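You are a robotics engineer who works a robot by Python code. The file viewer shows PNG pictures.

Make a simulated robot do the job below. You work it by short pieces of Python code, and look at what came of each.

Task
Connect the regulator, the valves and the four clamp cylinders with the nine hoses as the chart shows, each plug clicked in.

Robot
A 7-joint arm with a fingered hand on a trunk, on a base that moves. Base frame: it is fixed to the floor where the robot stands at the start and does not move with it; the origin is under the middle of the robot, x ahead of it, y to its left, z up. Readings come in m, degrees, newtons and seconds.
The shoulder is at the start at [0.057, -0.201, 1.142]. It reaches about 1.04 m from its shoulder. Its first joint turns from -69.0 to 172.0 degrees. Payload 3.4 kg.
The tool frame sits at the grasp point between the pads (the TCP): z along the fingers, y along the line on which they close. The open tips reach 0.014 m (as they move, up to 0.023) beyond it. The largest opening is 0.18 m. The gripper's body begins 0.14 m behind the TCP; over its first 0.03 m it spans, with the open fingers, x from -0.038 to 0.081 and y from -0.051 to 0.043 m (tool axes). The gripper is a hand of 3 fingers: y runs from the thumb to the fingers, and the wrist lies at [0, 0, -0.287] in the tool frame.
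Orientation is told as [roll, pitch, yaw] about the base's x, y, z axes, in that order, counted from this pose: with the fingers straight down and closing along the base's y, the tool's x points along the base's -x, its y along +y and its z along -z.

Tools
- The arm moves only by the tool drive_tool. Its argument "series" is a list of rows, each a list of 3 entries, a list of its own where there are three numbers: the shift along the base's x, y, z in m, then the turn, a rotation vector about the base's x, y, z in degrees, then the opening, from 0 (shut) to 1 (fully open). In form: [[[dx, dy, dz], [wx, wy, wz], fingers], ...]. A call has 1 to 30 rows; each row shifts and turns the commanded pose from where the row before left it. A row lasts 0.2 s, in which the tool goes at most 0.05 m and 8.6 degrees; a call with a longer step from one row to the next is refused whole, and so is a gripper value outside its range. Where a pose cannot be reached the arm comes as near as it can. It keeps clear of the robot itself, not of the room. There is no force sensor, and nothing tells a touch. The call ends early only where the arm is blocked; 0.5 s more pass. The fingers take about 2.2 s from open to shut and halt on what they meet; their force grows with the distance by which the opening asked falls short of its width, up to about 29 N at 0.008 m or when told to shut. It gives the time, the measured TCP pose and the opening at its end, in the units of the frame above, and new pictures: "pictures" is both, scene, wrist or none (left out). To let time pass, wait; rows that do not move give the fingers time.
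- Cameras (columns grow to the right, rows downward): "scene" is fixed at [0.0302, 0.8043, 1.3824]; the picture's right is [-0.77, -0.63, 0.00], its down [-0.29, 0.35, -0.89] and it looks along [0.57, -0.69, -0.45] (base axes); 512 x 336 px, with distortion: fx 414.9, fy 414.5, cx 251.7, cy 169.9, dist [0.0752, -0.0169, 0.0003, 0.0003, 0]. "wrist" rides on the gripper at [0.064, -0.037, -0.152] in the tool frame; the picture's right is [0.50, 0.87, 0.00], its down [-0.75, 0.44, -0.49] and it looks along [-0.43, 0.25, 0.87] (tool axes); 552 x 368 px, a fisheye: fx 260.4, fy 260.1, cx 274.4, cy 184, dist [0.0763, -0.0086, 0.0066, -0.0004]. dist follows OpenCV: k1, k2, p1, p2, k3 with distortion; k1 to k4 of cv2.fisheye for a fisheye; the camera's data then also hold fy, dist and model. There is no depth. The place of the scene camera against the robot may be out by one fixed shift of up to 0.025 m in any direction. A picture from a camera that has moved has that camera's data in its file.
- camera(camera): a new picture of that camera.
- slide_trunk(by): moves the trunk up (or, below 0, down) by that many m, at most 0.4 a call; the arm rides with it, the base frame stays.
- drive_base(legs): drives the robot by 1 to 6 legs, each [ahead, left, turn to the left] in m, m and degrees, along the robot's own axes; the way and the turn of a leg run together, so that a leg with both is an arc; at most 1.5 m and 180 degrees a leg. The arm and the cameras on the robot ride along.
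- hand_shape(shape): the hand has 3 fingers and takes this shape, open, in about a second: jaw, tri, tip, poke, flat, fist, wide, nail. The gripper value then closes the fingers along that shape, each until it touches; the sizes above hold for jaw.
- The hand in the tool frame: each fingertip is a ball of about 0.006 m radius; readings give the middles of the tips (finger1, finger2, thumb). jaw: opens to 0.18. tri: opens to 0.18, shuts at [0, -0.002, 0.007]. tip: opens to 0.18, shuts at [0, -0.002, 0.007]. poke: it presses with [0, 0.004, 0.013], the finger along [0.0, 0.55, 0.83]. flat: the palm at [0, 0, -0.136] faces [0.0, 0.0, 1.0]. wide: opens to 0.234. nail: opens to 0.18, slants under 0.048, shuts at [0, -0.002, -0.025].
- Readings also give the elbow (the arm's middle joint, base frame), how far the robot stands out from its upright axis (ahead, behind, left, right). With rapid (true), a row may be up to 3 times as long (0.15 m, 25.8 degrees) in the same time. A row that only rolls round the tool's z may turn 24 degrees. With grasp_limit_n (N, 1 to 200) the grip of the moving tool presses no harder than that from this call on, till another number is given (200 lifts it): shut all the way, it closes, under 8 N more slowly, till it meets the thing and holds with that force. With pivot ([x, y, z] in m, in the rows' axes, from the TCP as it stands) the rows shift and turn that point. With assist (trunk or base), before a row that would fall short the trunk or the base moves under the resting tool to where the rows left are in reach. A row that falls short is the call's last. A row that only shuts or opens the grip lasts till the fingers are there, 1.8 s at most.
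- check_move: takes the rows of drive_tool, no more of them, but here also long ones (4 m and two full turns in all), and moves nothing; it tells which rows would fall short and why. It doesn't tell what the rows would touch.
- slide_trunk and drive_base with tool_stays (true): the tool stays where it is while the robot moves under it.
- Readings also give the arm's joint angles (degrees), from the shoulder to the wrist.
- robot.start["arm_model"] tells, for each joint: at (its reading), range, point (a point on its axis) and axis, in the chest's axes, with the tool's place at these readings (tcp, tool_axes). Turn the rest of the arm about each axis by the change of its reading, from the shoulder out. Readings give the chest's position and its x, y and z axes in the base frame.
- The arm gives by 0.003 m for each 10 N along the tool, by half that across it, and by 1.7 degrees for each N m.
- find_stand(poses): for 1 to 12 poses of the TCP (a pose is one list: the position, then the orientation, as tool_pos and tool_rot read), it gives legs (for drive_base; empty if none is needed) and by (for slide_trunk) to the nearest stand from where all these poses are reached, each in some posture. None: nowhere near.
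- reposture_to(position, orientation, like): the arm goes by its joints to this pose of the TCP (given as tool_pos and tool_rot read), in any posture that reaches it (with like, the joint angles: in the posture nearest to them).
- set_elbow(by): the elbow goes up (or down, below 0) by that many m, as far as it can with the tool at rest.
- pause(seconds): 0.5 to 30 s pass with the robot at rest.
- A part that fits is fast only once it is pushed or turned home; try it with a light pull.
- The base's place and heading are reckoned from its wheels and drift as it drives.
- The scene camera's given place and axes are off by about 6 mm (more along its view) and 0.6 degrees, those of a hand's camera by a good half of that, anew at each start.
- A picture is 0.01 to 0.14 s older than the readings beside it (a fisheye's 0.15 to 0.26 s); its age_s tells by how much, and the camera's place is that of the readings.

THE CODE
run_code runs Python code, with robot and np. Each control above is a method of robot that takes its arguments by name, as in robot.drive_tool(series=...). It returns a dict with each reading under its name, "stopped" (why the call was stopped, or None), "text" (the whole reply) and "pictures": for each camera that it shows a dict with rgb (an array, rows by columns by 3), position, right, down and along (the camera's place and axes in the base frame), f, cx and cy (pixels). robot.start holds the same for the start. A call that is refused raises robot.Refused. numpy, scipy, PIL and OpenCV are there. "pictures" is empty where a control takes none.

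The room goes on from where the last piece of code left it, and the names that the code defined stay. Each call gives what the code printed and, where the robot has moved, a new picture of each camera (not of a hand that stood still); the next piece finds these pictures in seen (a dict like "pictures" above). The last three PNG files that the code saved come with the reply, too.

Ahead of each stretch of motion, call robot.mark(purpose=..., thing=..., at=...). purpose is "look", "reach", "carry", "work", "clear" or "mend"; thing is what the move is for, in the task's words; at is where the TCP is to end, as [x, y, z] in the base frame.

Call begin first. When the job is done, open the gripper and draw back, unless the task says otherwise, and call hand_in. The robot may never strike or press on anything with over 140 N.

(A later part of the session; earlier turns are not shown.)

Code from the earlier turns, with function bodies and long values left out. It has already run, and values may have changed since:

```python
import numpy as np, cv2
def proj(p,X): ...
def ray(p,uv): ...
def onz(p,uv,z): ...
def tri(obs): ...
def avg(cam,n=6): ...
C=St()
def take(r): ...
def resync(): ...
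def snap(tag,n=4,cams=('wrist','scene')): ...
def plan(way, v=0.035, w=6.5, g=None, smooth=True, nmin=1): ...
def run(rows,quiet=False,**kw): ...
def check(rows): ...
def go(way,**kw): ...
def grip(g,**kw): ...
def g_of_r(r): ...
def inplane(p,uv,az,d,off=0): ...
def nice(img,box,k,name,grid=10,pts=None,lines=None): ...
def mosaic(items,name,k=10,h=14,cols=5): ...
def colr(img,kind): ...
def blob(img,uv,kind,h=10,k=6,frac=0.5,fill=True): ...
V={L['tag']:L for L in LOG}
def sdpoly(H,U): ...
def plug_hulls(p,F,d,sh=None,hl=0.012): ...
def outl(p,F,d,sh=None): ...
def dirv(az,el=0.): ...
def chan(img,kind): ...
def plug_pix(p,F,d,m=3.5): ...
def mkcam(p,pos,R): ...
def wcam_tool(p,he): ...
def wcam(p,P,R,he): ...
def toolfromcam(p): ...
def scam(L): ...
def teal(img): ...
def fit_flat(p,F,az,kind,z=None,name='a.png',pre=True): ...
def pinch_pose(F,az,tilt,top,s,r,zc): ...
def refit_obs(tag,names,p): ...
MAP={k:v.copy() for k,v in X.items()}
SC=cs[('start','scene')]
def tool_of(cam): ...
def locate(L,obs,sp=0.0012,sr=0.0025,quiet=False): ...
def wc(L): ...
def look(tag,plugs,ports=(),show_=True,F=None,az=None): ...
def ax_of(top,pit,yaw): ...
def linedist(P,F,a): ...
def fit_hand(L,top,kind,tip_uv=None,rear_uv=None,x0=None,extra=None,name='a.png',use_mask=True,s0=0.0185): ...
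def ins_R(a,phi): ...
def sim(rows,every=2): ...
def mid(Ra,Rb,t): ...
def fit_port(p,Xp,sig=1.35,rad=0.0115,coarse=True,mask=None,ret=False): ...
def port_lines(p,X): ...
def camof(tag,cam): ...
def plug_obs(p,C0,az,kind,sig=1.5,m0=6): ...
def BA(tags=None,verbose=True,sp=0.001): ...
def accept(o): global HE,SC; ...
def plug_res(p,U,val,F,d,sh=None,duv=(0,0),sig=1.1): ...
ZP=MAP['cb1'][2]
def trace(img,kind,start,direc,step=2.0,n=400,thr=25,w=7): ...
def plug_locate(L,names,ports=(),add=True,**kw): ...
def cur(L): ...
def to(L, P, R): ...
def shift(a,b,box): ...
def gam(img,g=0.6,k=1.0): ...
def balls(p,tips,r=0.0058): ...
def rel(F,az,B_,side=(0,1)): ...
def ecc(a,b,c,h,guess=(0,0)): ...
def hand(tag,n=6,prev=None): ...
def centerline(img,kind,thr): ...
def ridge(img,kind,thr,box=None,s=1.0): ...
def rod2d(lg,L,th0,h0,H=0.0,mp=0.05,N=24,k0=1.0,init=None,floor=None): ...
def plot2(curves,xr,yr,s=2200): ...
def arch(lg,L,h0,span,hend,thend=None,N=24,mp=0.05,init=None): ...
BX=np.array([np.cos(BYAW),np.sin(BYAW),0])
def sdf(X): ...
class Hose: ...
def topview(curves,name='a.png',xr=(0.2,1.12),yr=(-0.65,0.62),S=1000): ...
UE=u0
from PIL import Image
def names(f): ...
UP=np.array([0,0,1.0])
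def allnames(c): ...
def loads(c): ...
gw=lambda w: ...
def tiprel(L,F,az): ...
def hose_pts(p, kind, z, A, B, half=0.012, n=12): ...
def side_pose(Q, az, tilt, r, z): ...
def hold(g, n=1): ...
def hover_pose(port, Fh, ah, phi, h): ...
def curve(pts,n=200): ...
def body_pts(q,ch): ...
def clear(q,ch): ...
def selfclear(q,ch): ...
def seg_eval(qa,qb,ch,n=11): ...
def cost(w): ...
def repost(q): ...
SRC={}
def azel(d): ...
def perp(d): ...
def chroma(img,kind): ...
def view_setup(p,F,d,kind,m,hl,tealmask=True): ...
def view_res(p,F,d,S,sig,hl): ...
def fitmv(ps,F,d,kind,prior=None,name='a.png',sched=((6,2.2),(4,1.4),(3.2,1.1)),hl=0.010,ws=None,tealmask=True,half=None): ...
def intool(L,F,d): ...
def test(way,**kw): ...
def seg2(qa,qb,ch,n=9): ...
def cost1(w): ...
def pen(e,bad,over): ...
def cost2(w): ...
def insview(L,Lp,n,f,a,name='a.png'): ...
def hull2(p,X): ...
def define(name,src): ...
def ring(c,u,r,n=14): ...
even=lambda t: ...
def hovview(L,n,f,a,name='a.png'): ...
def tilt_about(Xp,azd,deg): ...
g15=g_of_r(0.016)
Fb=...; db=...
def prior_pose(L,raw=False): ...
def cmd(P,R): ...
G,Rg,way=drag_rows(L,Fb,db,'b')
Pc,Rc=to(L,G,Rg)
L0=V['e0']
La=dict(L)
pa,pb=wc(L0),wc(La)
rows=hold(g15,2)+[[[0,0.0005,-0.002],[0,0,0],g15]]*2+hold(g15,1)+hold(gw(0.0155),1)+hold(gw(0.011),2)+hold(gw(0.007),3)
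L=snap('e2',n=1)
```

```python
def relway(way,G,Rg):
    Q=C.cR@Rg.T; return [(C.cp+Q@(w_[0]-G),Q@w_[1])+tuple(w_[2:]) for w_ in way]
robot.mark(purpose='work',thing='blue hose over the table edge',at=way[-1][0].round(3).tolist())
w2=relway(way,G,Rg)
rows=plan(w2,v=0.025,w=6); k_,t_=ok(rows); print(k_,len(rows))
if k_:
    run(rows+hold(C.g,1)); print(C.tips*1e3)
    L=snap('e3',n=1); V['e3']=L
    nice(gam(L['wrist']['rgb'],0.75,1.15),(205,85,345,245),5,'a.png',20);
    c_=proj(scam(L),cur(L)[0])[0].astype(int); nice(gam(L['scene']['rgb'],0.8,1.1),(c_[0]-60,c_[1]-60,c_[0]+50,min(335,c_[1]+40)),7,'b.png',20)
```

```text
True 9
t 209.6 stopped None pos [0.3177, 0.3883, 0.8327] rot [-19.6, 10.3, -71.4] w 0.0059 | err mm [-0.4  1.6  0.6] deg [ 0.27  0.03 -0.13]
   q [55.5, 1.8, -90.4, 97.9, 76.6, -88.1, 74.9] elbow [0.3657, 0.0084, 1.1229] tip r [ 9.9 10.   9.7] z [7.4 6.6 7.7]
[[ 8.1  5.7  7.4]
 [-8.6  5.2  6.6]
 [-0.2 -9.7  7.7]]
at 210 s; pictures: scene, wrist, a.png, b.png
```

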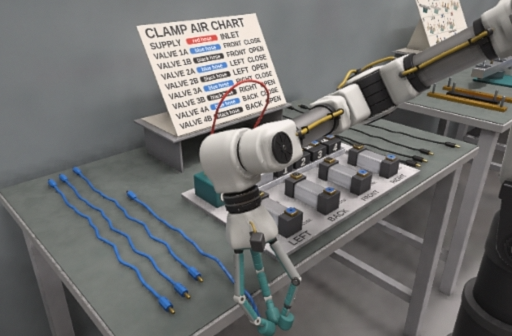

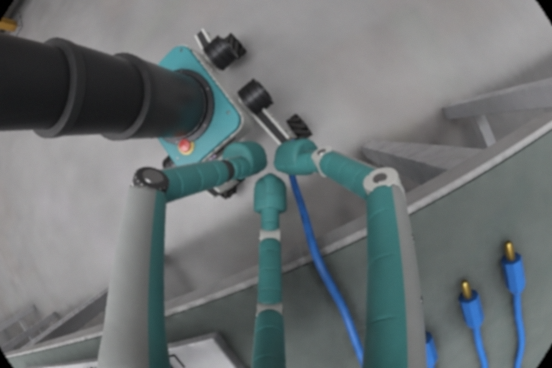

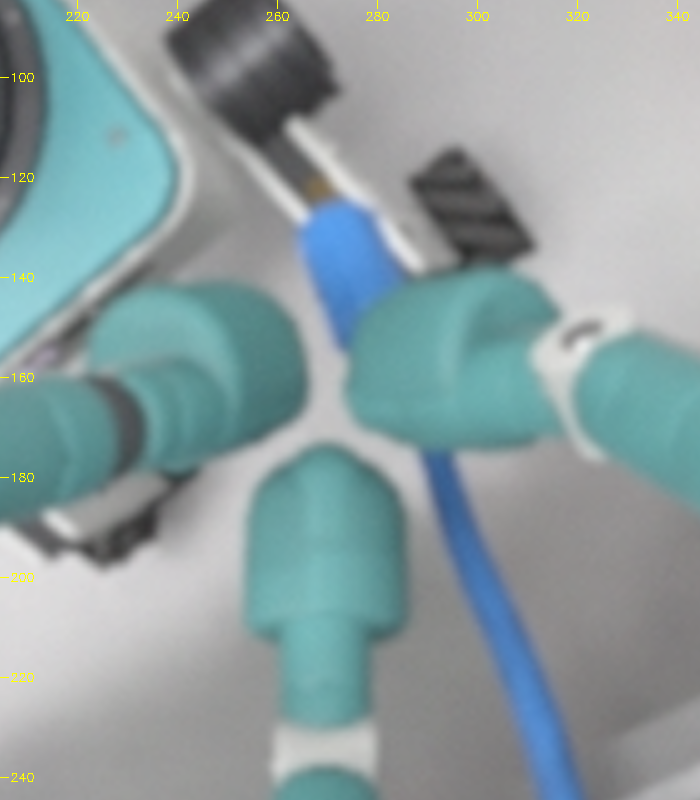

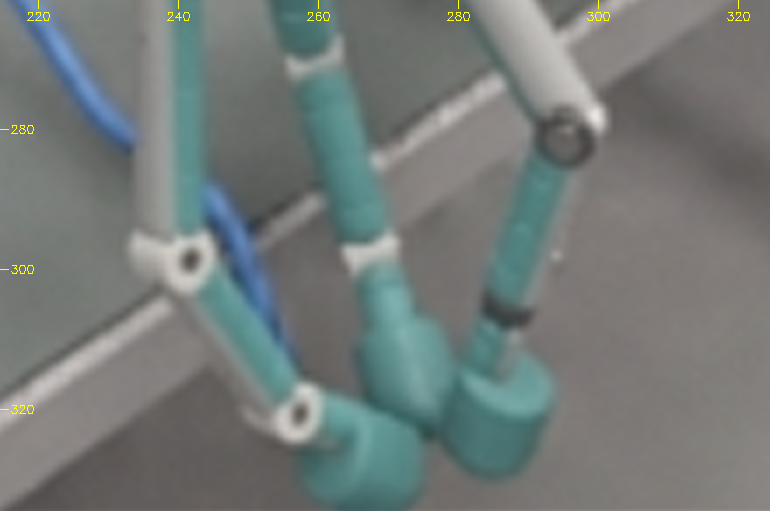

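```python
g21=g_of_r(0.021)
robot.mark(purpose='reach',thing='blue hose plug',at=[0.30,0.40,0.80])
run(hold(g21,3))
robot.camera(camera='wrist')
L=snap('e4',n=3,cams=('wrist',)); V['e4']=L
p=wc(L); print(ray(p,(271,130)))
def along(p,uv,dist):
    v=np.array(ray(p,uv)).reshape(-1)[-3:]; return p['position']+v/np.linalg.norm(v)*dist
F0=along(p,(271,131),0.215); print(F0)
Fb,db=fit2([p],F0,dirv(175,-40),'b',sched=((6,2),(4,1.4),(2.8,0.95)))
intool(L,Fb,db); print(Fb@BX-UE)
```

```text
t 211.4 stopped None pos [0.318, 0.3882, 0.8327] rot [-19.5, 10.4, -71.4] w 0.0294 | err mm [-0.1  1.5  0.6] deg [ 0.39 -0.03 -0.15]
   q [55.5, 1.8, -90.4, 97.9, 76.6, -88.1, 75.0] elbow [0.3657, 0.0084, 1.1249] tip r [21.  21.6 21. ] z [7.8 7.4 7.9]
[[-0.14922877 -0.14334011 -0.978358  ]]
[0.29003275 0.40563518 0.79224486]
F [0.3056 0.4064 0.78  ] az,el [-179.4  -59.9] sd [0.5 0.6 3.6] [1.5 2.4] rad/off [ 0.03  0.   -0.  ] cost 8
in tool: s 49.7 off [ 5.2 18.7] alpha 9.0 dir -91
-0.08398730017634834
at 212 s; pictures: scene, wrist, a.png
```

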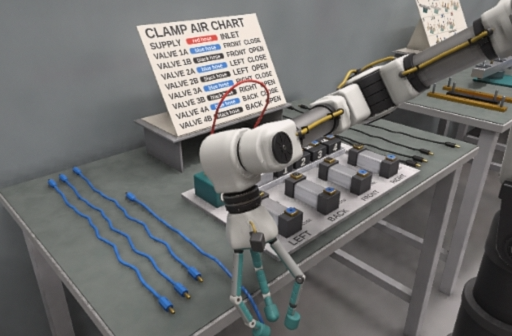

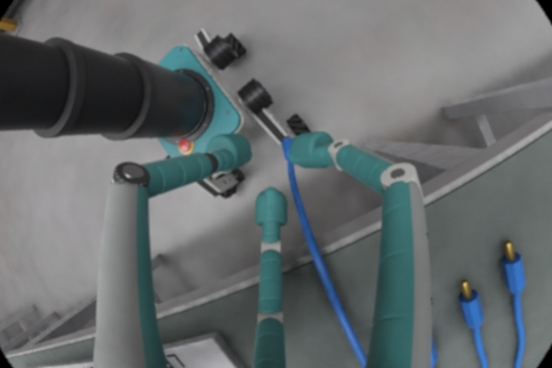

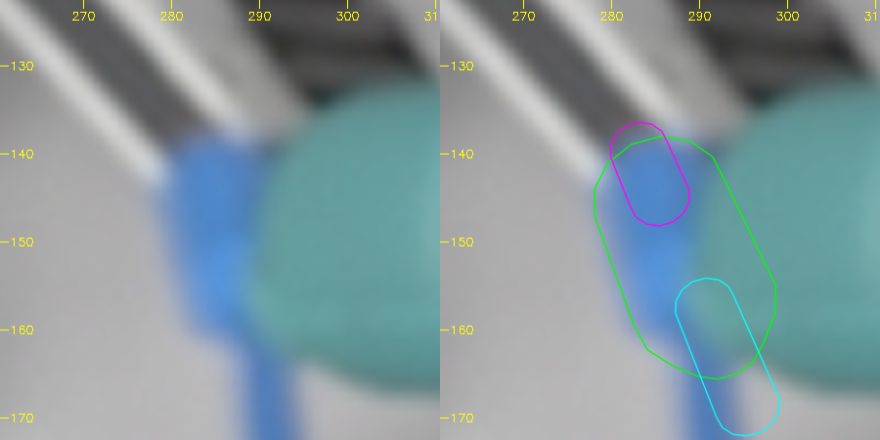

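```python
define('still','''
def still(tag,n=3,cams=('wrist','scene'),tries=6):
    # pictures till two in a row agree (the clock runs only while something moves)
    pr=None
    for i in range(tries):
        a=cv2.GaussianBlur(robot.camera(camera='wrist')['pictures']['wrist']['rgb'].astype(np.float32),(0,0),1.0); a/=a.mean()
        if pr is not None and np.abs(a-pr)[90:300,180:400].max()<0.13: break
        pr=a
    else: print('still moving')
    L=snap(tag,n=n,cams=cams); L['g']=C.g; L['cp']=C.cp.copy(); L['cR']=C.cR.copy(); V[tag]=L; return L
def aspose(L,Lref):
    # pose of L from the reference snap and the commanded motion between them
    Pt,Rt=cur(Lref); Q=Rt@Lref['cR'].T; L['P']=Pt+Q@(L['cp']-Lref['cp']); L['Rt']=Q@L['cR']; return L
''')
L0=still('e4',cams=('wrist',))
p=wc(L0)
Fb,db=fit2([p],Fb,db,'b',name=None)
z_=dirv(176,-74); Rg=frame_top(z_,dirv(176)); Pg=encl_pose(Fb,db,Rg,0.012); print(fclear(Pg,Rg,0.021))
mv([to(L0,Pg-z_*0.033-Rg[:,1]*0.004,Rg)],v=0.012,w=6)
L=aspose(still('e5',cams=('wrist',)),L0)
Fb2,db2=fit2([wc(L),p],Fb,db,'b',sched=((7,2.5),(4,1.4),(2.8,0.95)),off=[0.02,0.5])
intool(L,Fb2,db2); print(Fb2@BX-UE)
```

```text
F [0.3062 0.4082 0.7819] az,el [178.5 -56.2] sd [0.4 0.8 4.7] [1.1 1.8] rad/off [ 0.03 -0.   -0.  ] cost 16
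0.01880535101571002
t 214.1 stopped None pos [0.3199, 0.4002, 0.8285] rot [-16.0, -0.3, -93.9] w 0.0294 | err mm [-0.   0.6  1. ] deg [-0.02 -0.2  -0.04]
   q [54.7, -1.3, -92.3, 97.8, 70.2, -90.3, 103.1] elbow [0.3617, 0.0318, 1.1209] tip r [21.  21.6 21.4] z [7.8 7.4 7.7]
F [0.3014 0.4039 0.7426] az,el [166.5 -44.9] sd [0.4 0.6 1.8] [1.1 2.4] rad/off [ 0.11  0.   -0.    0.01 -0.27 -0.01] cost 29
in tool: s 94.5 off [-15.8  51.4] alpha 29.2 dir -76
-0.0878278453181249
at 214 s; pictures: scene, wrist, a.png
```

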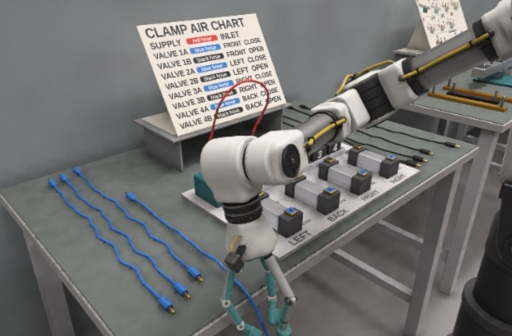

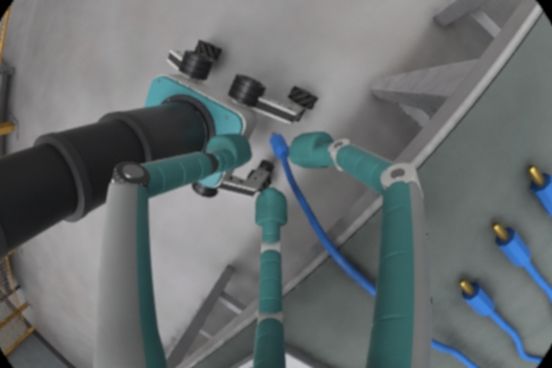

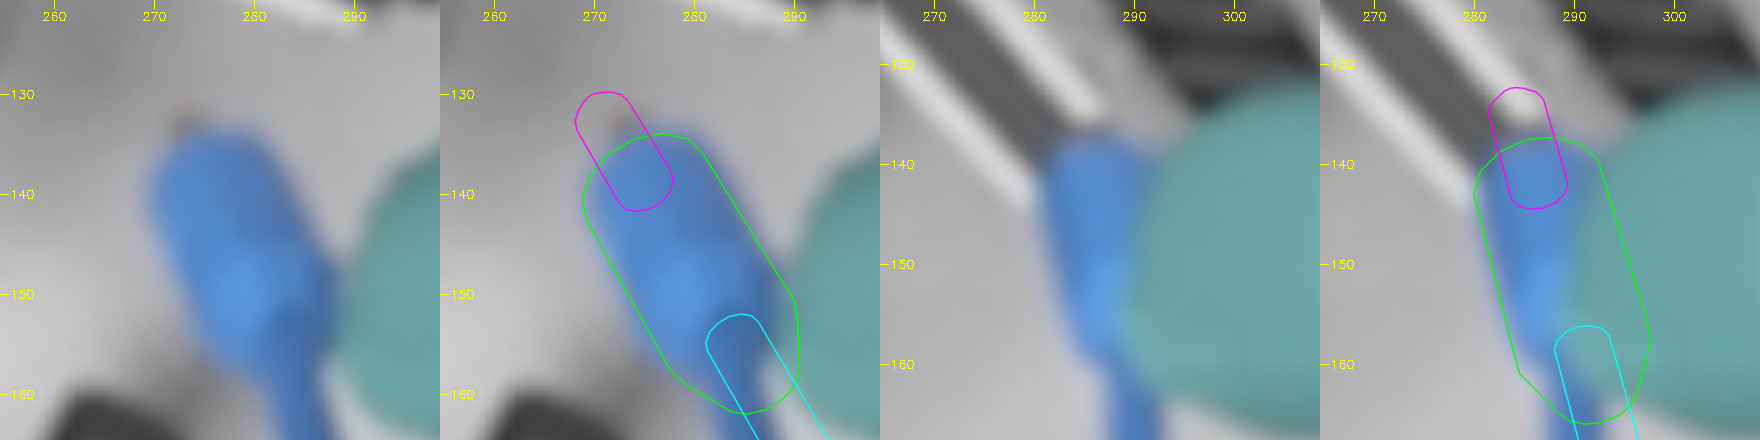

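```python
ps=dict(SC); ps['rgb']=avg('scene',3)['rgb']
fit2([ps],[0.84,0.29,ZP],dirv(-8),'b',sched=((8,3),(4,1.4),(2.8,0.95)),prior=lambda F,d:np.r_[(F[2]-ZP)/0.0002,d[2]/0.01],name='b.png')
fr=[robot.camera(camera='wrist') for i in range(4)]
Image.fromarray(np.hstack([nice(gam(f_['pictures']['wrist']['rgb'],0.8,1.1),(255,120,305,180),7,None,10) for f_ in fr]+[nice(gam(V['e5']['wrist']['rgb'],0.8,1.1),(255,120,305,180),7,None,10)])).save('a.png')
nice(gam(ps['rgb'],0.8,1.1),(200,250,320,336),8,'c.png',10);
```

```text
F [0.8272 0.3123 0.8511] az,el [-8.2  0. ] sd [2.2 0.8 0.2] [4.9 0.6] rad/off [ 0.04  0.   -0.  ] cost 2
at 214 s; pictures: b.png, a.png, c.png
```

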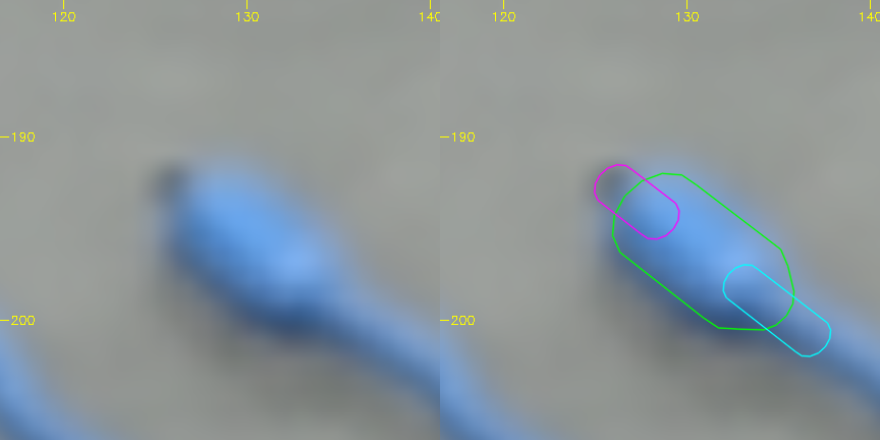

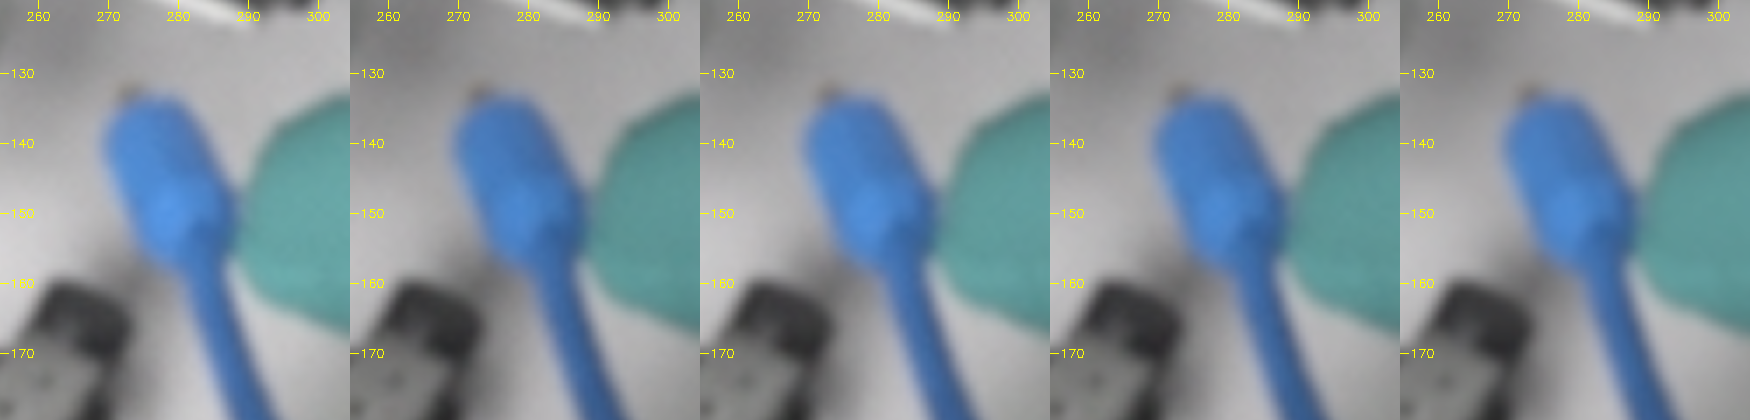

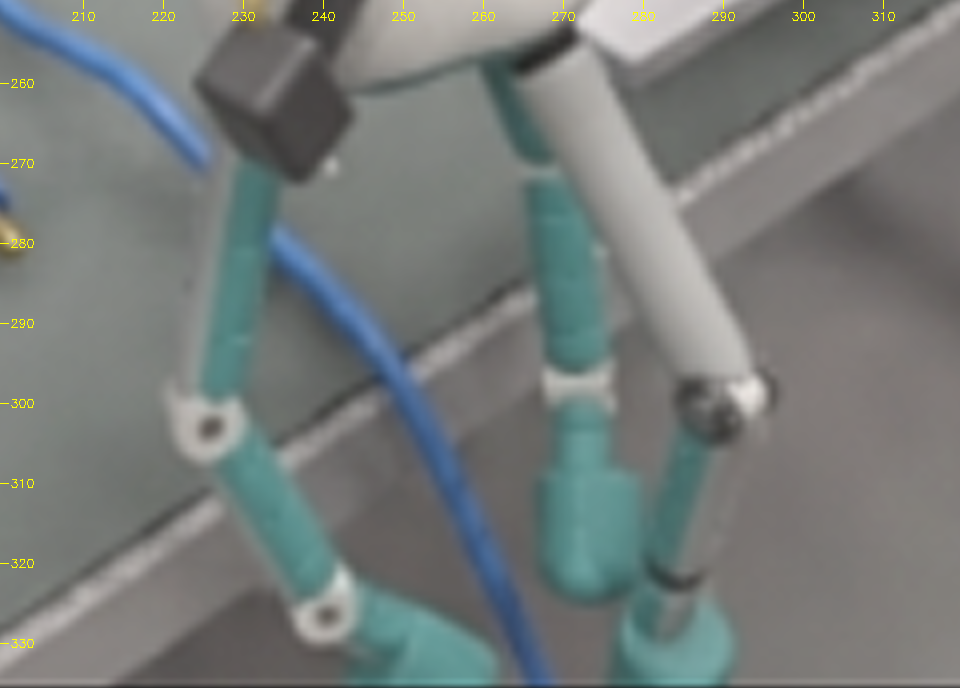

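```python
L=V['e5']; L['scene']=dict(V['e3']['scene'],rgb=ps['rgb']); pw=wc(L)
print(cap_shift(L,r=0.021)); ps2=scam2(L,r=0.021)
def trace(p,kind,pts,n=40,half=4):
    c=curve(pts,n); t=np.gradient(c,axis=0); nn=np.c_[-t[:,1],t[:,0]]/np.linalg.norm(t,axis=1)[:,None]
    I=p['rgb'].astype(np.float32); ch_=I[...,2]-I[...,1] if kind=='b' else (I[...,0]-I[...,1] if kind=='r' else -I.mean(2)); ss=np.linspace(-half,half,41); out=[]
    for c_,n_ in zip(c,nn):
        U=(c_+ss[:,None]*n_).astype(np.float32); v=cv2.remap(ch_,U[None,:,0],U[None,:,1],cv2.INTER_LINEAR)[0]; w=np.clip(v-(v.max()+v.min())/2,0,None); out.append((U*w[:,None]).sum(0)/w.sum())
    return np.array(out)
cs=trace(ps2,'b',[(238,283),(246,291),(252,301),(258,314),(263,327),(265.5,333)],n=12)
cw=trace(pw,'b',[(284,162),(291,180),(305,204),(322,234),(345,264),(372,289)],n=60,half=8); cw=curve(cw[::3],400)
pts=[]
for uv in cs:
    zs=np.linspace(0.74,0.87,521); X_=np.array([onz(ps2,uv,z)[0] for z in zs]); dd=np.linalg.norm(proj(pw,X_)[:,None]-cw[None],axis=2).min(1); pts.append(X_[dd.argmin()]); 
pts=np.array(pts); print(pts.round(4))
for dist in (0.215,0.225,0.235,0.245):
    F_,d_=fit2([pw],along(pw,(275.5,139),dist),dirv(175,-58),'b',name=None,prior=lambda F,d:(np.linalg.norm(F-pw['position'])-dist)/0.0005)
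    v=F_-d_*0.03-pts[-1]; print('   link from last hose point',np.round(azel(v),0),round(np.linalg.norm(v),3),' last slope',np.round(azel(pts[-1]-pts[-4]),0),'chord',round(np.linalg.norm(F_-[0.3885,0.392,0.848]),3))
```

```text
(array([-0.04774271, -2.76792103]), 0.2936279462511317)
cap shift [-0.45 -3.07] rms 0.29
[[0.4164 0.3737 0.84  ]
 [0.4071 0.3744 0.837 ]
 [0.3944 0.3798 0.8398]
 [0.3839 0.3835 0.8395]
 [0.3874 0.3718 0.8178]
 [0.3943 0.3559 0.7897]
 [0.4119 0.3266 0.743 ]
 [0.3581 0.3882 0.8165]
 [0.353  0.3887 0.809 ]
 [0.3488 0.3881 0.8   ]
 [0.3452 0.3862 0.7895]
 [0.337  0.3909 0.788 ]]
F [0.3079 0.4154 0.7841] az,el [-174.   -63.9] sd [0.3 0.2 0.5] [1.3 0.9] rad/off [-0.05 -0.   -0.  ] cost 6
   link from last hose point [122.  37.] 0.038  last slope [172. -52.] chord 0.106
F [0.3067 0.4127 0.7745] az,el [-176.1  -63.8] sd [0.3 0.2 0.5] [1.5 1.3] rad/off [-0.01  0.   -0.  ] cost 5
   link from last hose point [127.  25.] 0.031  last slope [172. -52.] chord 0.112
F [0.3054 0.41   0.765 ] az,el [-179.4  -62.3] sd [0.3 0.3 0.5] [1.6 2.1] rad/off [ 0.03 -0.   -0.  ] cost 5
   link from last hose point [133.   8.] 0.026  last slope [172. -52.] chord 0.119
F [0.304  0.4074 0.7554] az,el [175.5 -59.1] sd [0.3 0.3 0.6] [1.8 2.7] rad/off [ 0.05 -0.   -0.  ] cost 6
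   link from last hose point [139. -16.] 0.024  last slope [172. -52.] chord 0.126
at 214 s; pictures: none, as the robot has not moved
```

```python
Fb,db=fit2([pw],along(pw,(275.5,139),0.253),dirv(173,-58),'b',name=None,prior=lambda F,d:(np.linalg.norm(F-pw['position'])-0.253)/0.0005)
z_=dirv(173,-73); Rg=frame_top(z_,dirv(173)); Pg=encl_pose(Fb,db,Rg,0.012)+Rg[:,1]*0.001; print(fclear(Pg,Rg,0.021),Pg)
L5=L
mv([to(L5,Pg-z_*0.02,Rg),to(L5,Pg,Rg)],v=0.018,w=6)
L=aspose(still('e6',cams=('wrist',)),L5)
Fb2,db2=fit2([wc(L),pw],Fb,db,'b',sched=((7,2.5),(4,1.4),(2.8,0.95)),off=[0.02,0.3])
intool(L,Fb2,db2);
Fb3,db3=fit2([wc(L)],Fb2,db2,'b',name=None); intool(L,Fb3,db3);
```

```text
F [0.3029 0.4054 0.7478] az,el [172.2 -56.9] sd [0.3 0.3 0.6] [1.6 2.5] rad/off [ 0.08 -0.   -0.  ] cost 5
0.01613971515751693 [0.31220397 0.40412129 0.76374238]
t 215.7 stopped None pos [0.3108, 0.3949, 0.7602] rot [-17.1, 0.0, -96.9] w 0.0294 | err mm [-1.4 -1.2  0. ] deg [ 0.33  0.01 -0.1 ]
   q [49.4, -0.7, -95.3, 91.9, 65.7, -84.4, 101.2] elbow [0.337, 0.027, 1.0886] tip r [21.  21.6 21.4] z [7.8 7.4 7.7]
F [0.3013 0.4004 0.7287] az,el [165.2 -53.8] sd [0.2 0.6 1.4] [0.9 1.3] rad/off [ 0.12  0.    0.    0.15 -0.41 -0.07] cost 23
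in tool: s 30.7 off [-7.7  9.8] alpha 19.5 dir -76
F [0.3026 0.4029 0.7353] az,el [167.1 -56.2] sd [0.3 0.8 1.8] [1.1 1.4] rad/off [ 0.09  0.   -0.  ] cost 14
in tool: s 23.3 off [-4.   5.5] alpha 16.9 dir -79
at 216 s; pictures: scene, wrist, a.png
```

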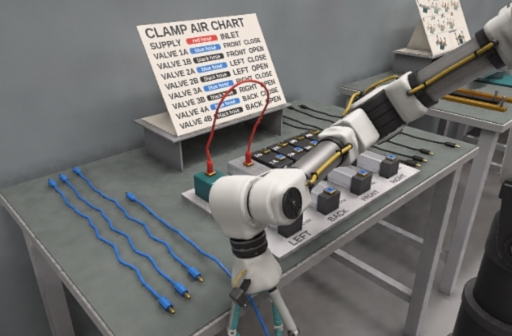

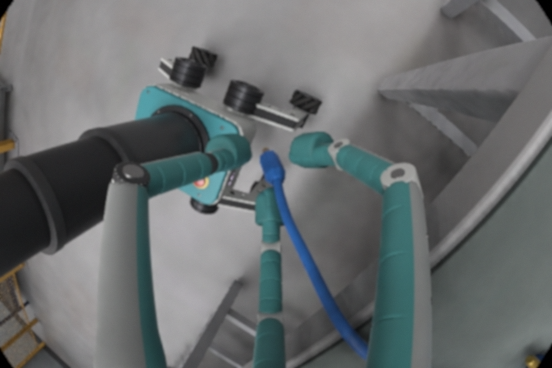

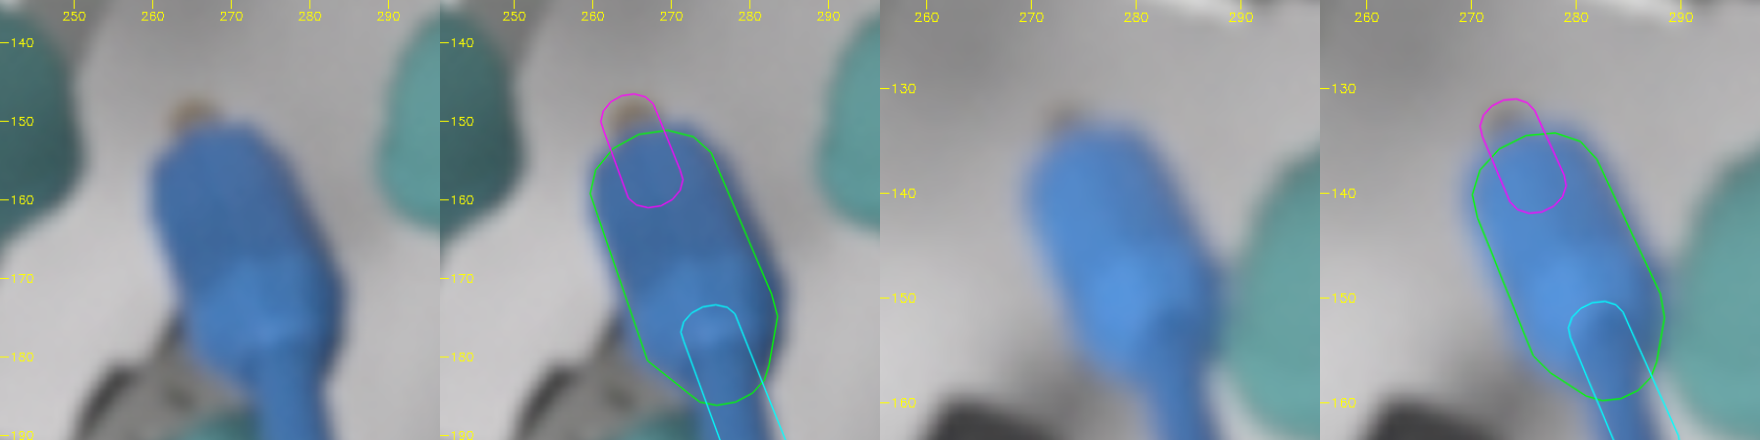

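```python
import inspect
L=still('e7')
Pt,Rt=cur(L)
print(C.p,C.cp,Pt,C.tips.round(4),C.g)
print(Fb2,db2,Fb3,db3)
p=wc(L); Image.fromarray(gam(p['rgb'],0.75,1.1)).resize((1104,736),Image.LANCZOS).save('a.png')
Image.fromarray(scam(L)['rgb']).resize((1024,672),Image.LANCZOS).save('b.png')
for F,d in ((Fb2,db2),(Fb3,db3)): print(intool(L,F,d))
nice(gam(p['rgb'],0.7,1.2),(230,120,320,220),8,'c.png',10,lines=outl(p,Fb3,db3))
```

```text
[0.3108 0.3949 0.7602] [0.312201 0.396126 0.760191] [0.31149746 0.40249639 0.7617415 ] [[ 0.0176  0.0114  0.0078]
 [-0.0184  0.0113  0.0074]
 [ 0.0003 -0.0214  0.0077]] 0.16666666666666669
[0.30126121 0.40043835 0.72866181] [-0.57128386  0.1505755  -0.80682202] [0.30258752 0.40288724 0.73530569] [-0.54164051  0.12428027 -0.83137234]
in tool: s 28.5 off [-5.4  9. ] alpha 19.4 dir -76
(array([-0.00325821,  0.00024776,  0.03453411]), array([ 0.08032356, -0.32267209,  0.94309642]))
in tool: s 21.2 off [-1.7  4.8] alpha 16.9 dir -78
(array([-0.00067318, -0.00073357,  0.0278819 ]), array([ 0.05789407, -0.28424741,  0.9570014 ]))
at 216 s; pictures: a.png, b.png, c.png
```

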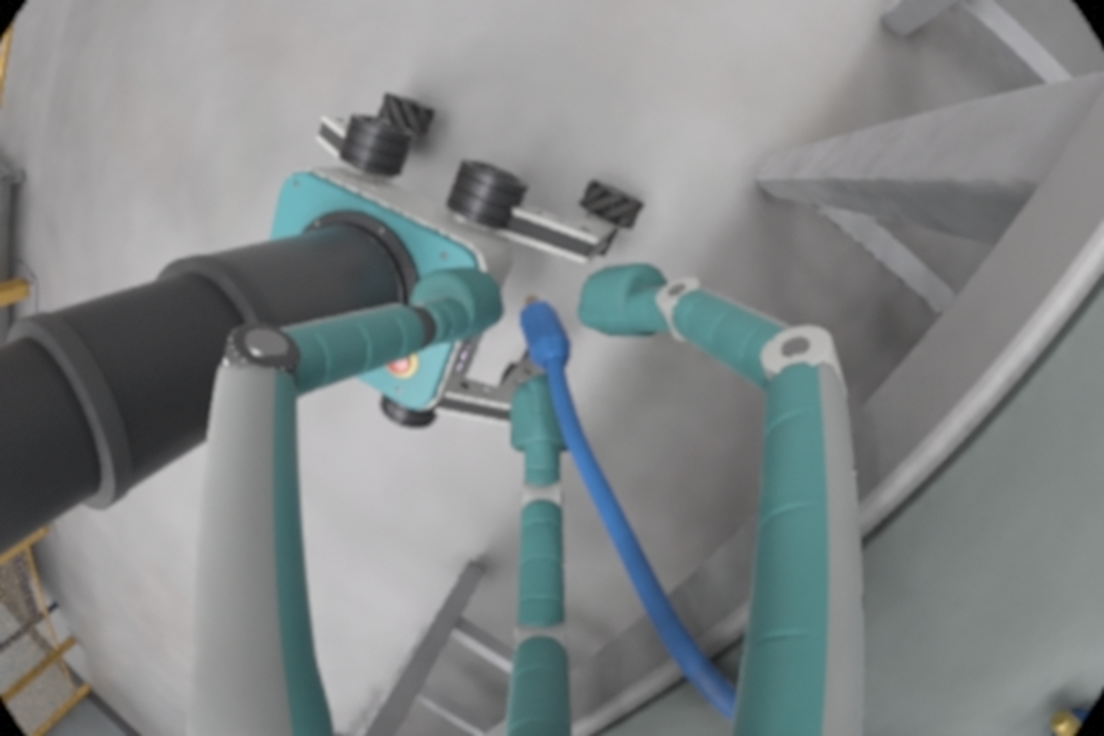

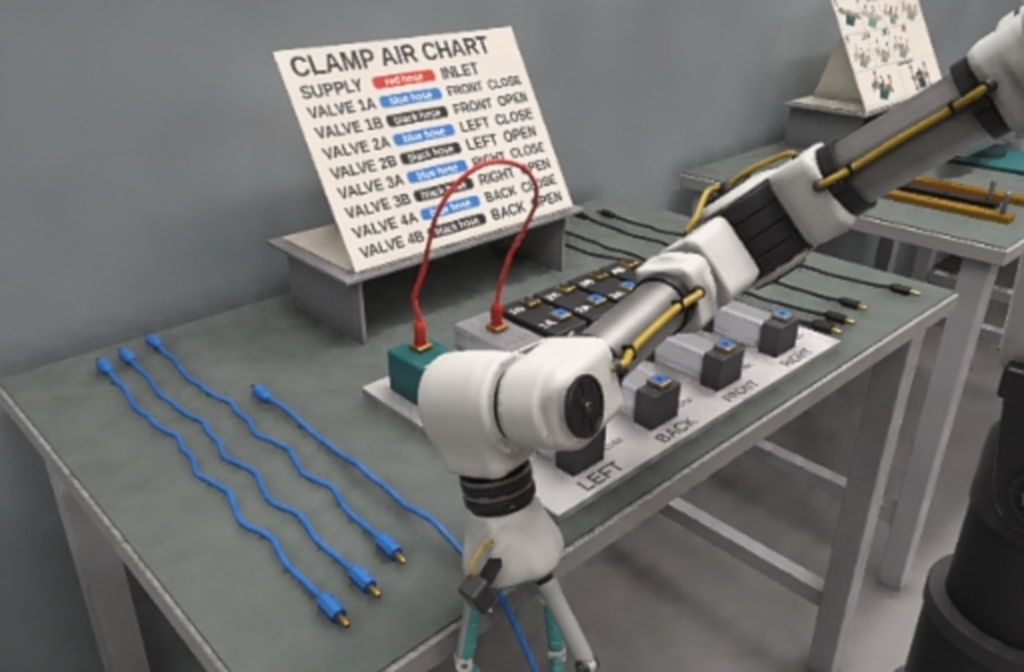

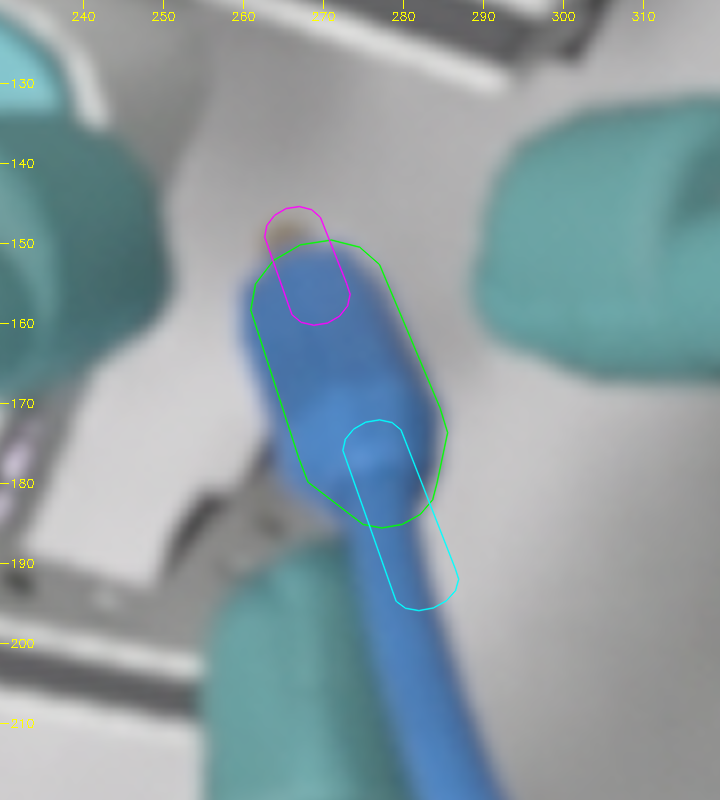

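```python
L=V['e6']; Pt,Rt=cur(L); print(Pt, L['cp'], C.cp)
F=0.35*Fb2+0.65*Fb3; d=db3
intool(L,F,d)
Pn=encl_pose(F,d,Rt,0.0125)
print((Pn-Pt)*1e3, Rt.T@(Pn-Pt)*1e3, fclear(Pn,Rt,0.021))
Pc,Rc=to(L,Pn,Rt)
robot.mark(purpose='reach',thing='blue hose plug',at=Pc.round(3).tolist())
mv([(Pc,Rc,C.g)],v=0.008)
L=still('e8'); aspose(L,V['e6'])
p=wc(L); intool(L,F,d)
nice(gam(p['rgb'],0.7,1.2),(230,120,320,220),8,'c.png',10,lines=outl(p,F,d))
```

```text
[0.31227654 0.4045283  0.76373466] [0.312201 0.396126 0.760191] [0.312201 0.396126 0.760191]
in tool: s 25.7 off [-5.   6.6] alpha 16.9 dir -79
[ -1.49468246  -4.28387198 -14.14676115] [-4.43524286  3.22028352 13.80850755] 0.015474654242861279
t 216.6 stopped None pos [0.3087, 0.392, 0.7467] rot [-17.1, -0.1, -96.8] w 0.0294 | err mm [-2.   0.2  0.6] deg [0.23 0.02 0.  ]
   q [48.5, -0.6, -96.0, 90.6, 64.8, -83.3, 100.2] elbow [0.335, 0.0268, 1.0859] tip r [21.  21.6 21.4] z [7.8 7.4 7.7]
in tool: s 11.3 off [ 0.1 -0.8] alpha 16.9 dir -79
at 217 s; pictures: scene, wrist, c.png
```

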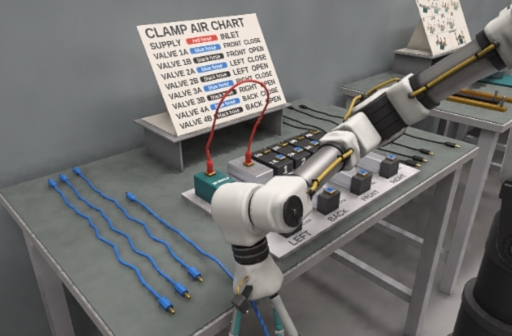

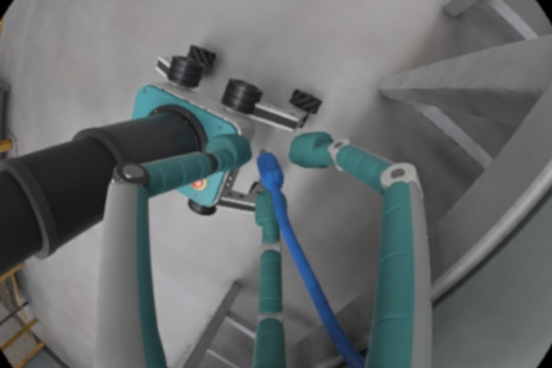

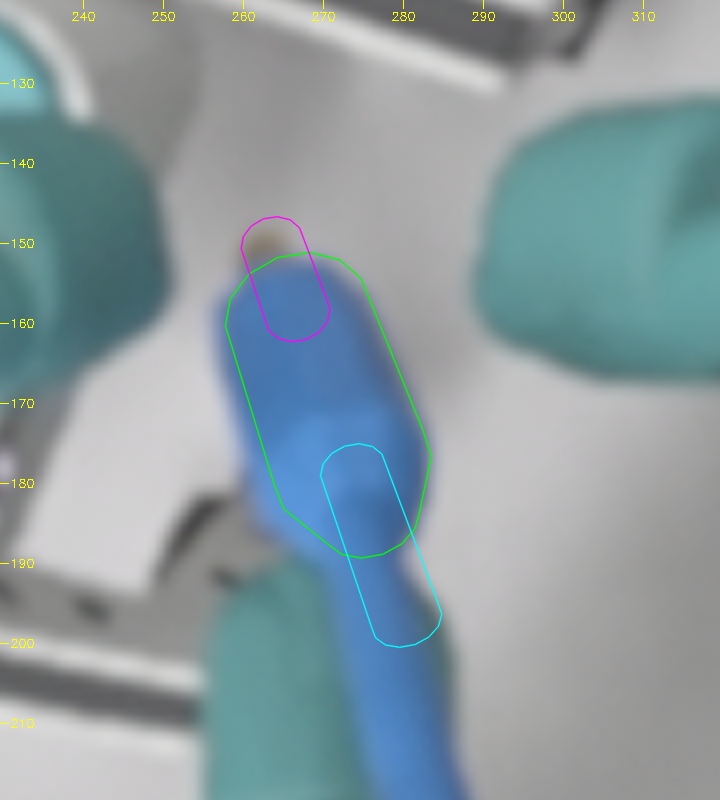

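```python
print(gw(0.012),gw(0.007),g_of_r(0.021))
robot.mark(purpose='reach',thing='blue hose plug',at=C.cp.round(3).tolist())
run(hold(gw(0.012),4),grasp_limit_n=3)
L=snap('e9',n=2); L['g']=C.g; V['e9']=L
print(even(C.tips*1e3))
ovl(L,[fa(L,s,15,3) for s in (9,13,17)])
```

```text
0.06666666666666667 0.03888888888888889 0.16666666666666669
t 218.1 stopped None pos [0.3089, 0.3921, 0.7464] rot [-17.1, 0.0, -96.9] w 0.0114 | err mm [-1.8  0.3  0.3] deg [ 0.33  0.01 -0.1 ]
   q [48.5, -0.6, -96.0, 90.6, 64.8, -83.3, 100.2] elbow [0.335, 0.0268, 1.0859] tip r [12.8 14.3 13.1] z [7.9 8.3 7.4]
False
at 218 s; pictures: scene, wrist
```

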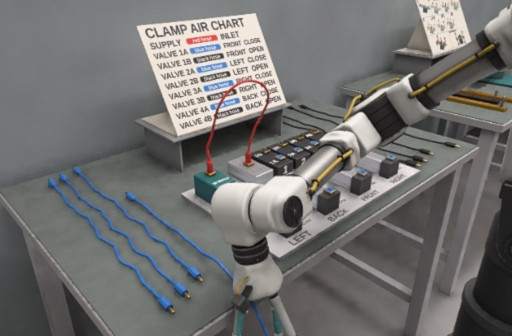

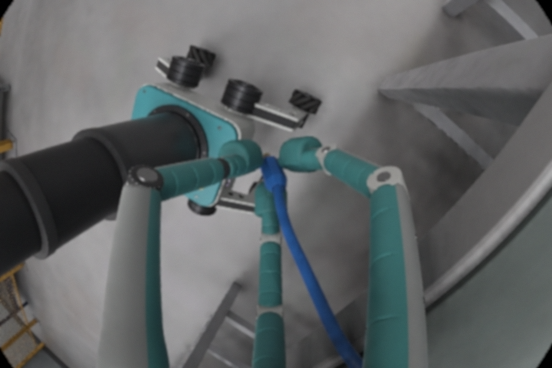

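View a.png

```text
The path a.png is not an absolute path, it should start with `/`. Maybe you meant /a.png?
```

```python
import os; print(os.getcwd(), os.listdir('.'))
ovl(L,[fa(L,s,15,3) for s in (9,13,17)],name='b.png')
print(C.tips*1e3)
```

```text
/workdir/runs/start0 ['now.json', '.link', 'lib3.py', '.new', 'a.png', 'lib4.py', '.mark', 'lib8.py', 'c.png', '.shown', 'lib6.py', 'lib.py', 'lib2.py', 'printed.txt', 'lib5.py', 'lib7.py', 'pics', 'b.png']
[[ 11.    6.6   7.9]
 [-12.4   7.1   8.3]
 [  1.  -13.1   7.4]]
at 218 s; pictures: none, as the robot has not moved
```

View /workdir/runs/start0/b.png

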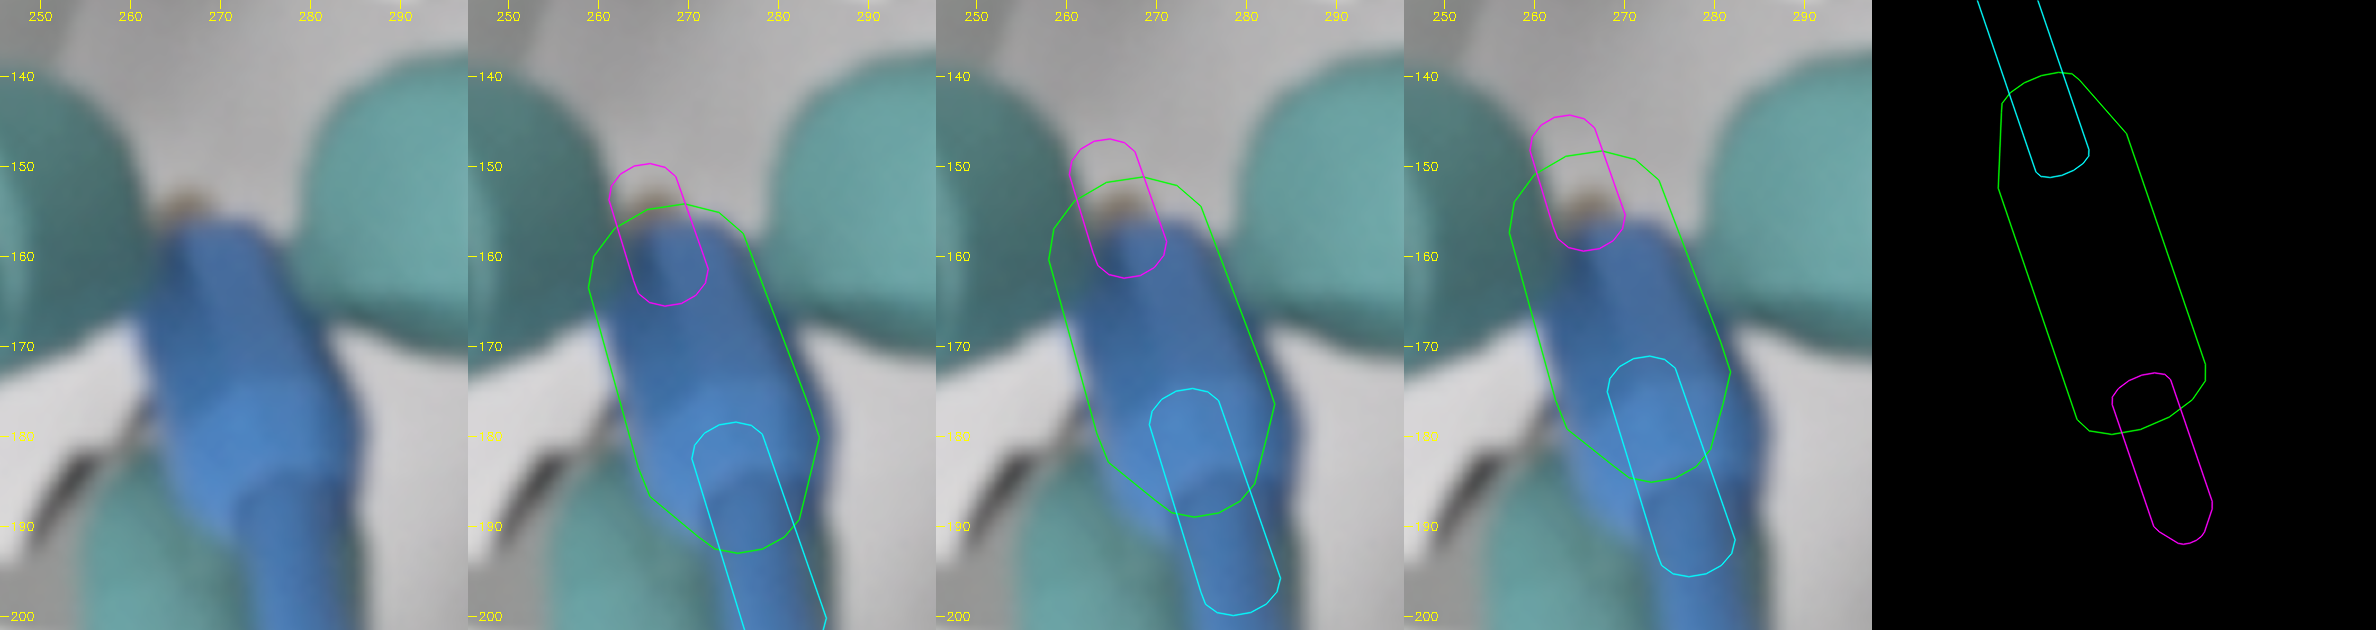

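```python
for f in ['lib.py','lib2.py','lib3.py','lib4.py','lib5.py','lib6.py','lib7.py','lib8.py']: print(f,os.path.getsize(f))
import time; print(os.path.getmtime('a.png')-time.time(),os.path.getmtime('b.png')-time.time())
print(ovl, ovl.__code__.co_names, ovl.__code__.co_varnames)
```

```text
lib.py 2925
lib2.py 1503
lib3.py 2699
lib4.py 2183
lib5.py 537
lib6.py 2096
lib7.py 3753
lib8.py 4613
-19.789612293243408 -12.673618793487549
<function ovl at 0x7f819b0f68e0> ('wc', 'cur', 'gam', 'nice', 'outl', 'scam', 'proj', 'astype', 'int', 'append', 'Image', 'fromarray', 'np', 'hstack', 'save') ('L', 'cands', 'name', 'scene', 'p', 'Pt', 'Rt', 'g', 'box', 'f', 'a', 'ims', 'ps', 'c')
at 218 s; pictures: none, as the robot has not moved
```

```python
Pt,Rt=cur(L); a=ax_of('th',15,3); 
Pn=C.cp-C.cR@a*0.003
robot.mark(purpose='reach',thing='blue hose plug',at=Pn.round(3).tolist())
rows=hold(g_of_r(0.0165),2)+[[(Pn-C.cp).tolist(),[0,0,0],g_of_r(0.0165)]]+hold(gw(0.012),4)
run(rows,grasp_limit_n=3)
run(hold(0,3),grasp_limit_n=18)
L=snap('e10',n=2); L['g']=C.g; V['e10']=L
print(even(C.tips*1e3))
def ovl(L,cands,name='a.png',scene=False):
    p=wc(L); Pt,Rt=cur(L); g=gam(p['rgb'],0.7,1.2); box=(246,132,298,202)
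    ims=[nice(g,box,7,None,10)]+[nice(g,box,7,None,10,lines=outl(p,Pt+Rt@f,Rt@a)) for f,a in cands]
    if scene and 'scene' in L:
        ps=scam(L); f,a=cands[0]; c=proj(ps,Pt+Rt@f)[0].astype(int)
        ims.append(nice(gam(ps['rgb'],0.8,1.1),(c[0]-14,c[1]-21,c[0]+14,c[1]+14),14,None,0,lines=outl(ps,Pt+Rt@f,Rt@a)))
    Image.fromarray(np.hstack(ims)).save(name)
ovl(L,[fa(L,s,15,3) for s in (9,12)])
```

```text
t 220.5 stopped None pos [0.3101, 0.3902, 0.748] rot [-17.1, 0.0, -96.9] w 0.0132 | err mm [-2.2 -1.3 -0.6] deg [ 0.33  0.01 -0.1 ]
   q [49.4, -0.5, -96.5, 91.0, 65.6, -82.8, 100.6] elbow [0.3399, 0.023, 1.0909] tip r [12.8 13.4 13.3] z [7.1 6.9 7.4]
t 221.9 stopped None pos [0.31, 0.3903, 0.748] rot [-17.1, 0.0, -96.9] w 0.012 | err mm [-2.3 -1.2 -0.6] deg [ 0.33  0.01 -0.1 ]
   q [49.3, -0.5, -96.5, 91.0, 65.6, -82.8, 100.6] elbow [0.3399, 0.023, 1.0909] tip r [11.6 11.4  9.2] z [7.5 7.1 5.9]
True
at 222 s; pictures: scene, wrist, a.png
```

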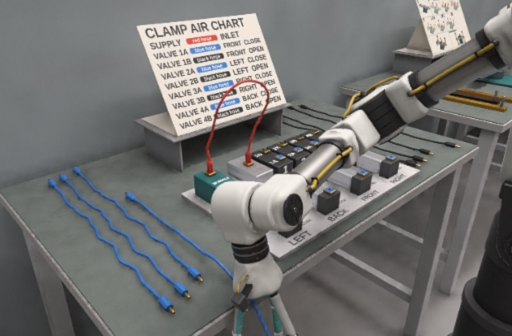

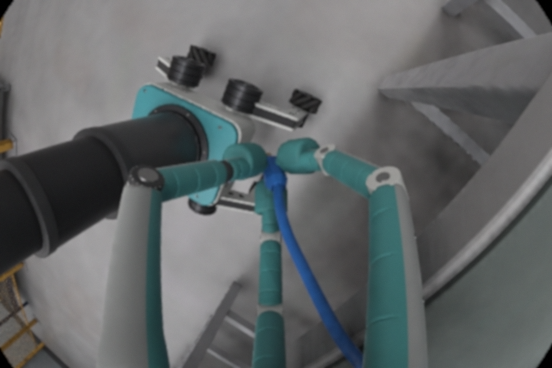

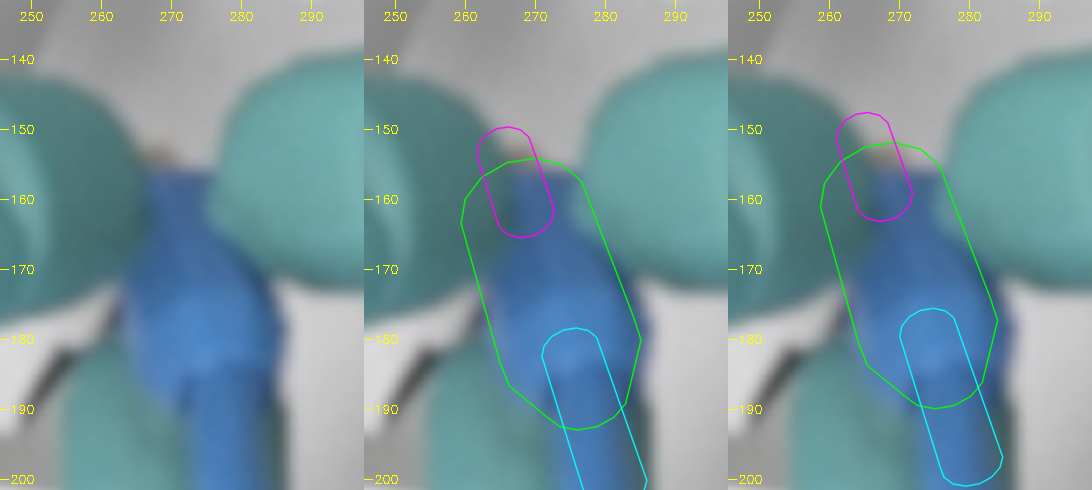

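```python
f,a=fa(V['e10'],11,12,3); print(f,a)
for phi in (0,90):
    R_=ins_R(a,phi); print(phi,'thumb az',azel(-R_[:,1]),'z',azel(R_[:,2]))
print(hover_pose(MAP['1A'],f,a,0,0.028))
print(azel(C.cR@a), azel(-C.cR[:,1]))
```

```text
[ 0.00070903 -0.00190056  0.01674488] [ 0.05233596 -0.20762676  0.97680708]
0 thumb az (np.float64(-165.53035215487444), np.float64(-11.98331017678192)) z (np.float64(0.0), np.float64(-77.6360202612815))
90 thumb az (np.float64(-75.53035215487442), np.float64(-11.98331017678192)) z (np.float64(90.0), np.float64(-77.6360202612815))
(array([ 0.59582263, -0.00123766,  0.97056123]), array([[-0.23875316,  0.9471795 ,  0.21412128],
       [ 0.96966895,  0.24442202,  0.        ],
       [-0.05233596,  0.20762676, -0.97680708]]))
(np.float64(167.61853974007838), np.float64(-60.84378418303276)) (np.float64(173.096925779531), np.float64(17.04826032779214))
at 222 s; pictures: none, as the robot has not moved
```

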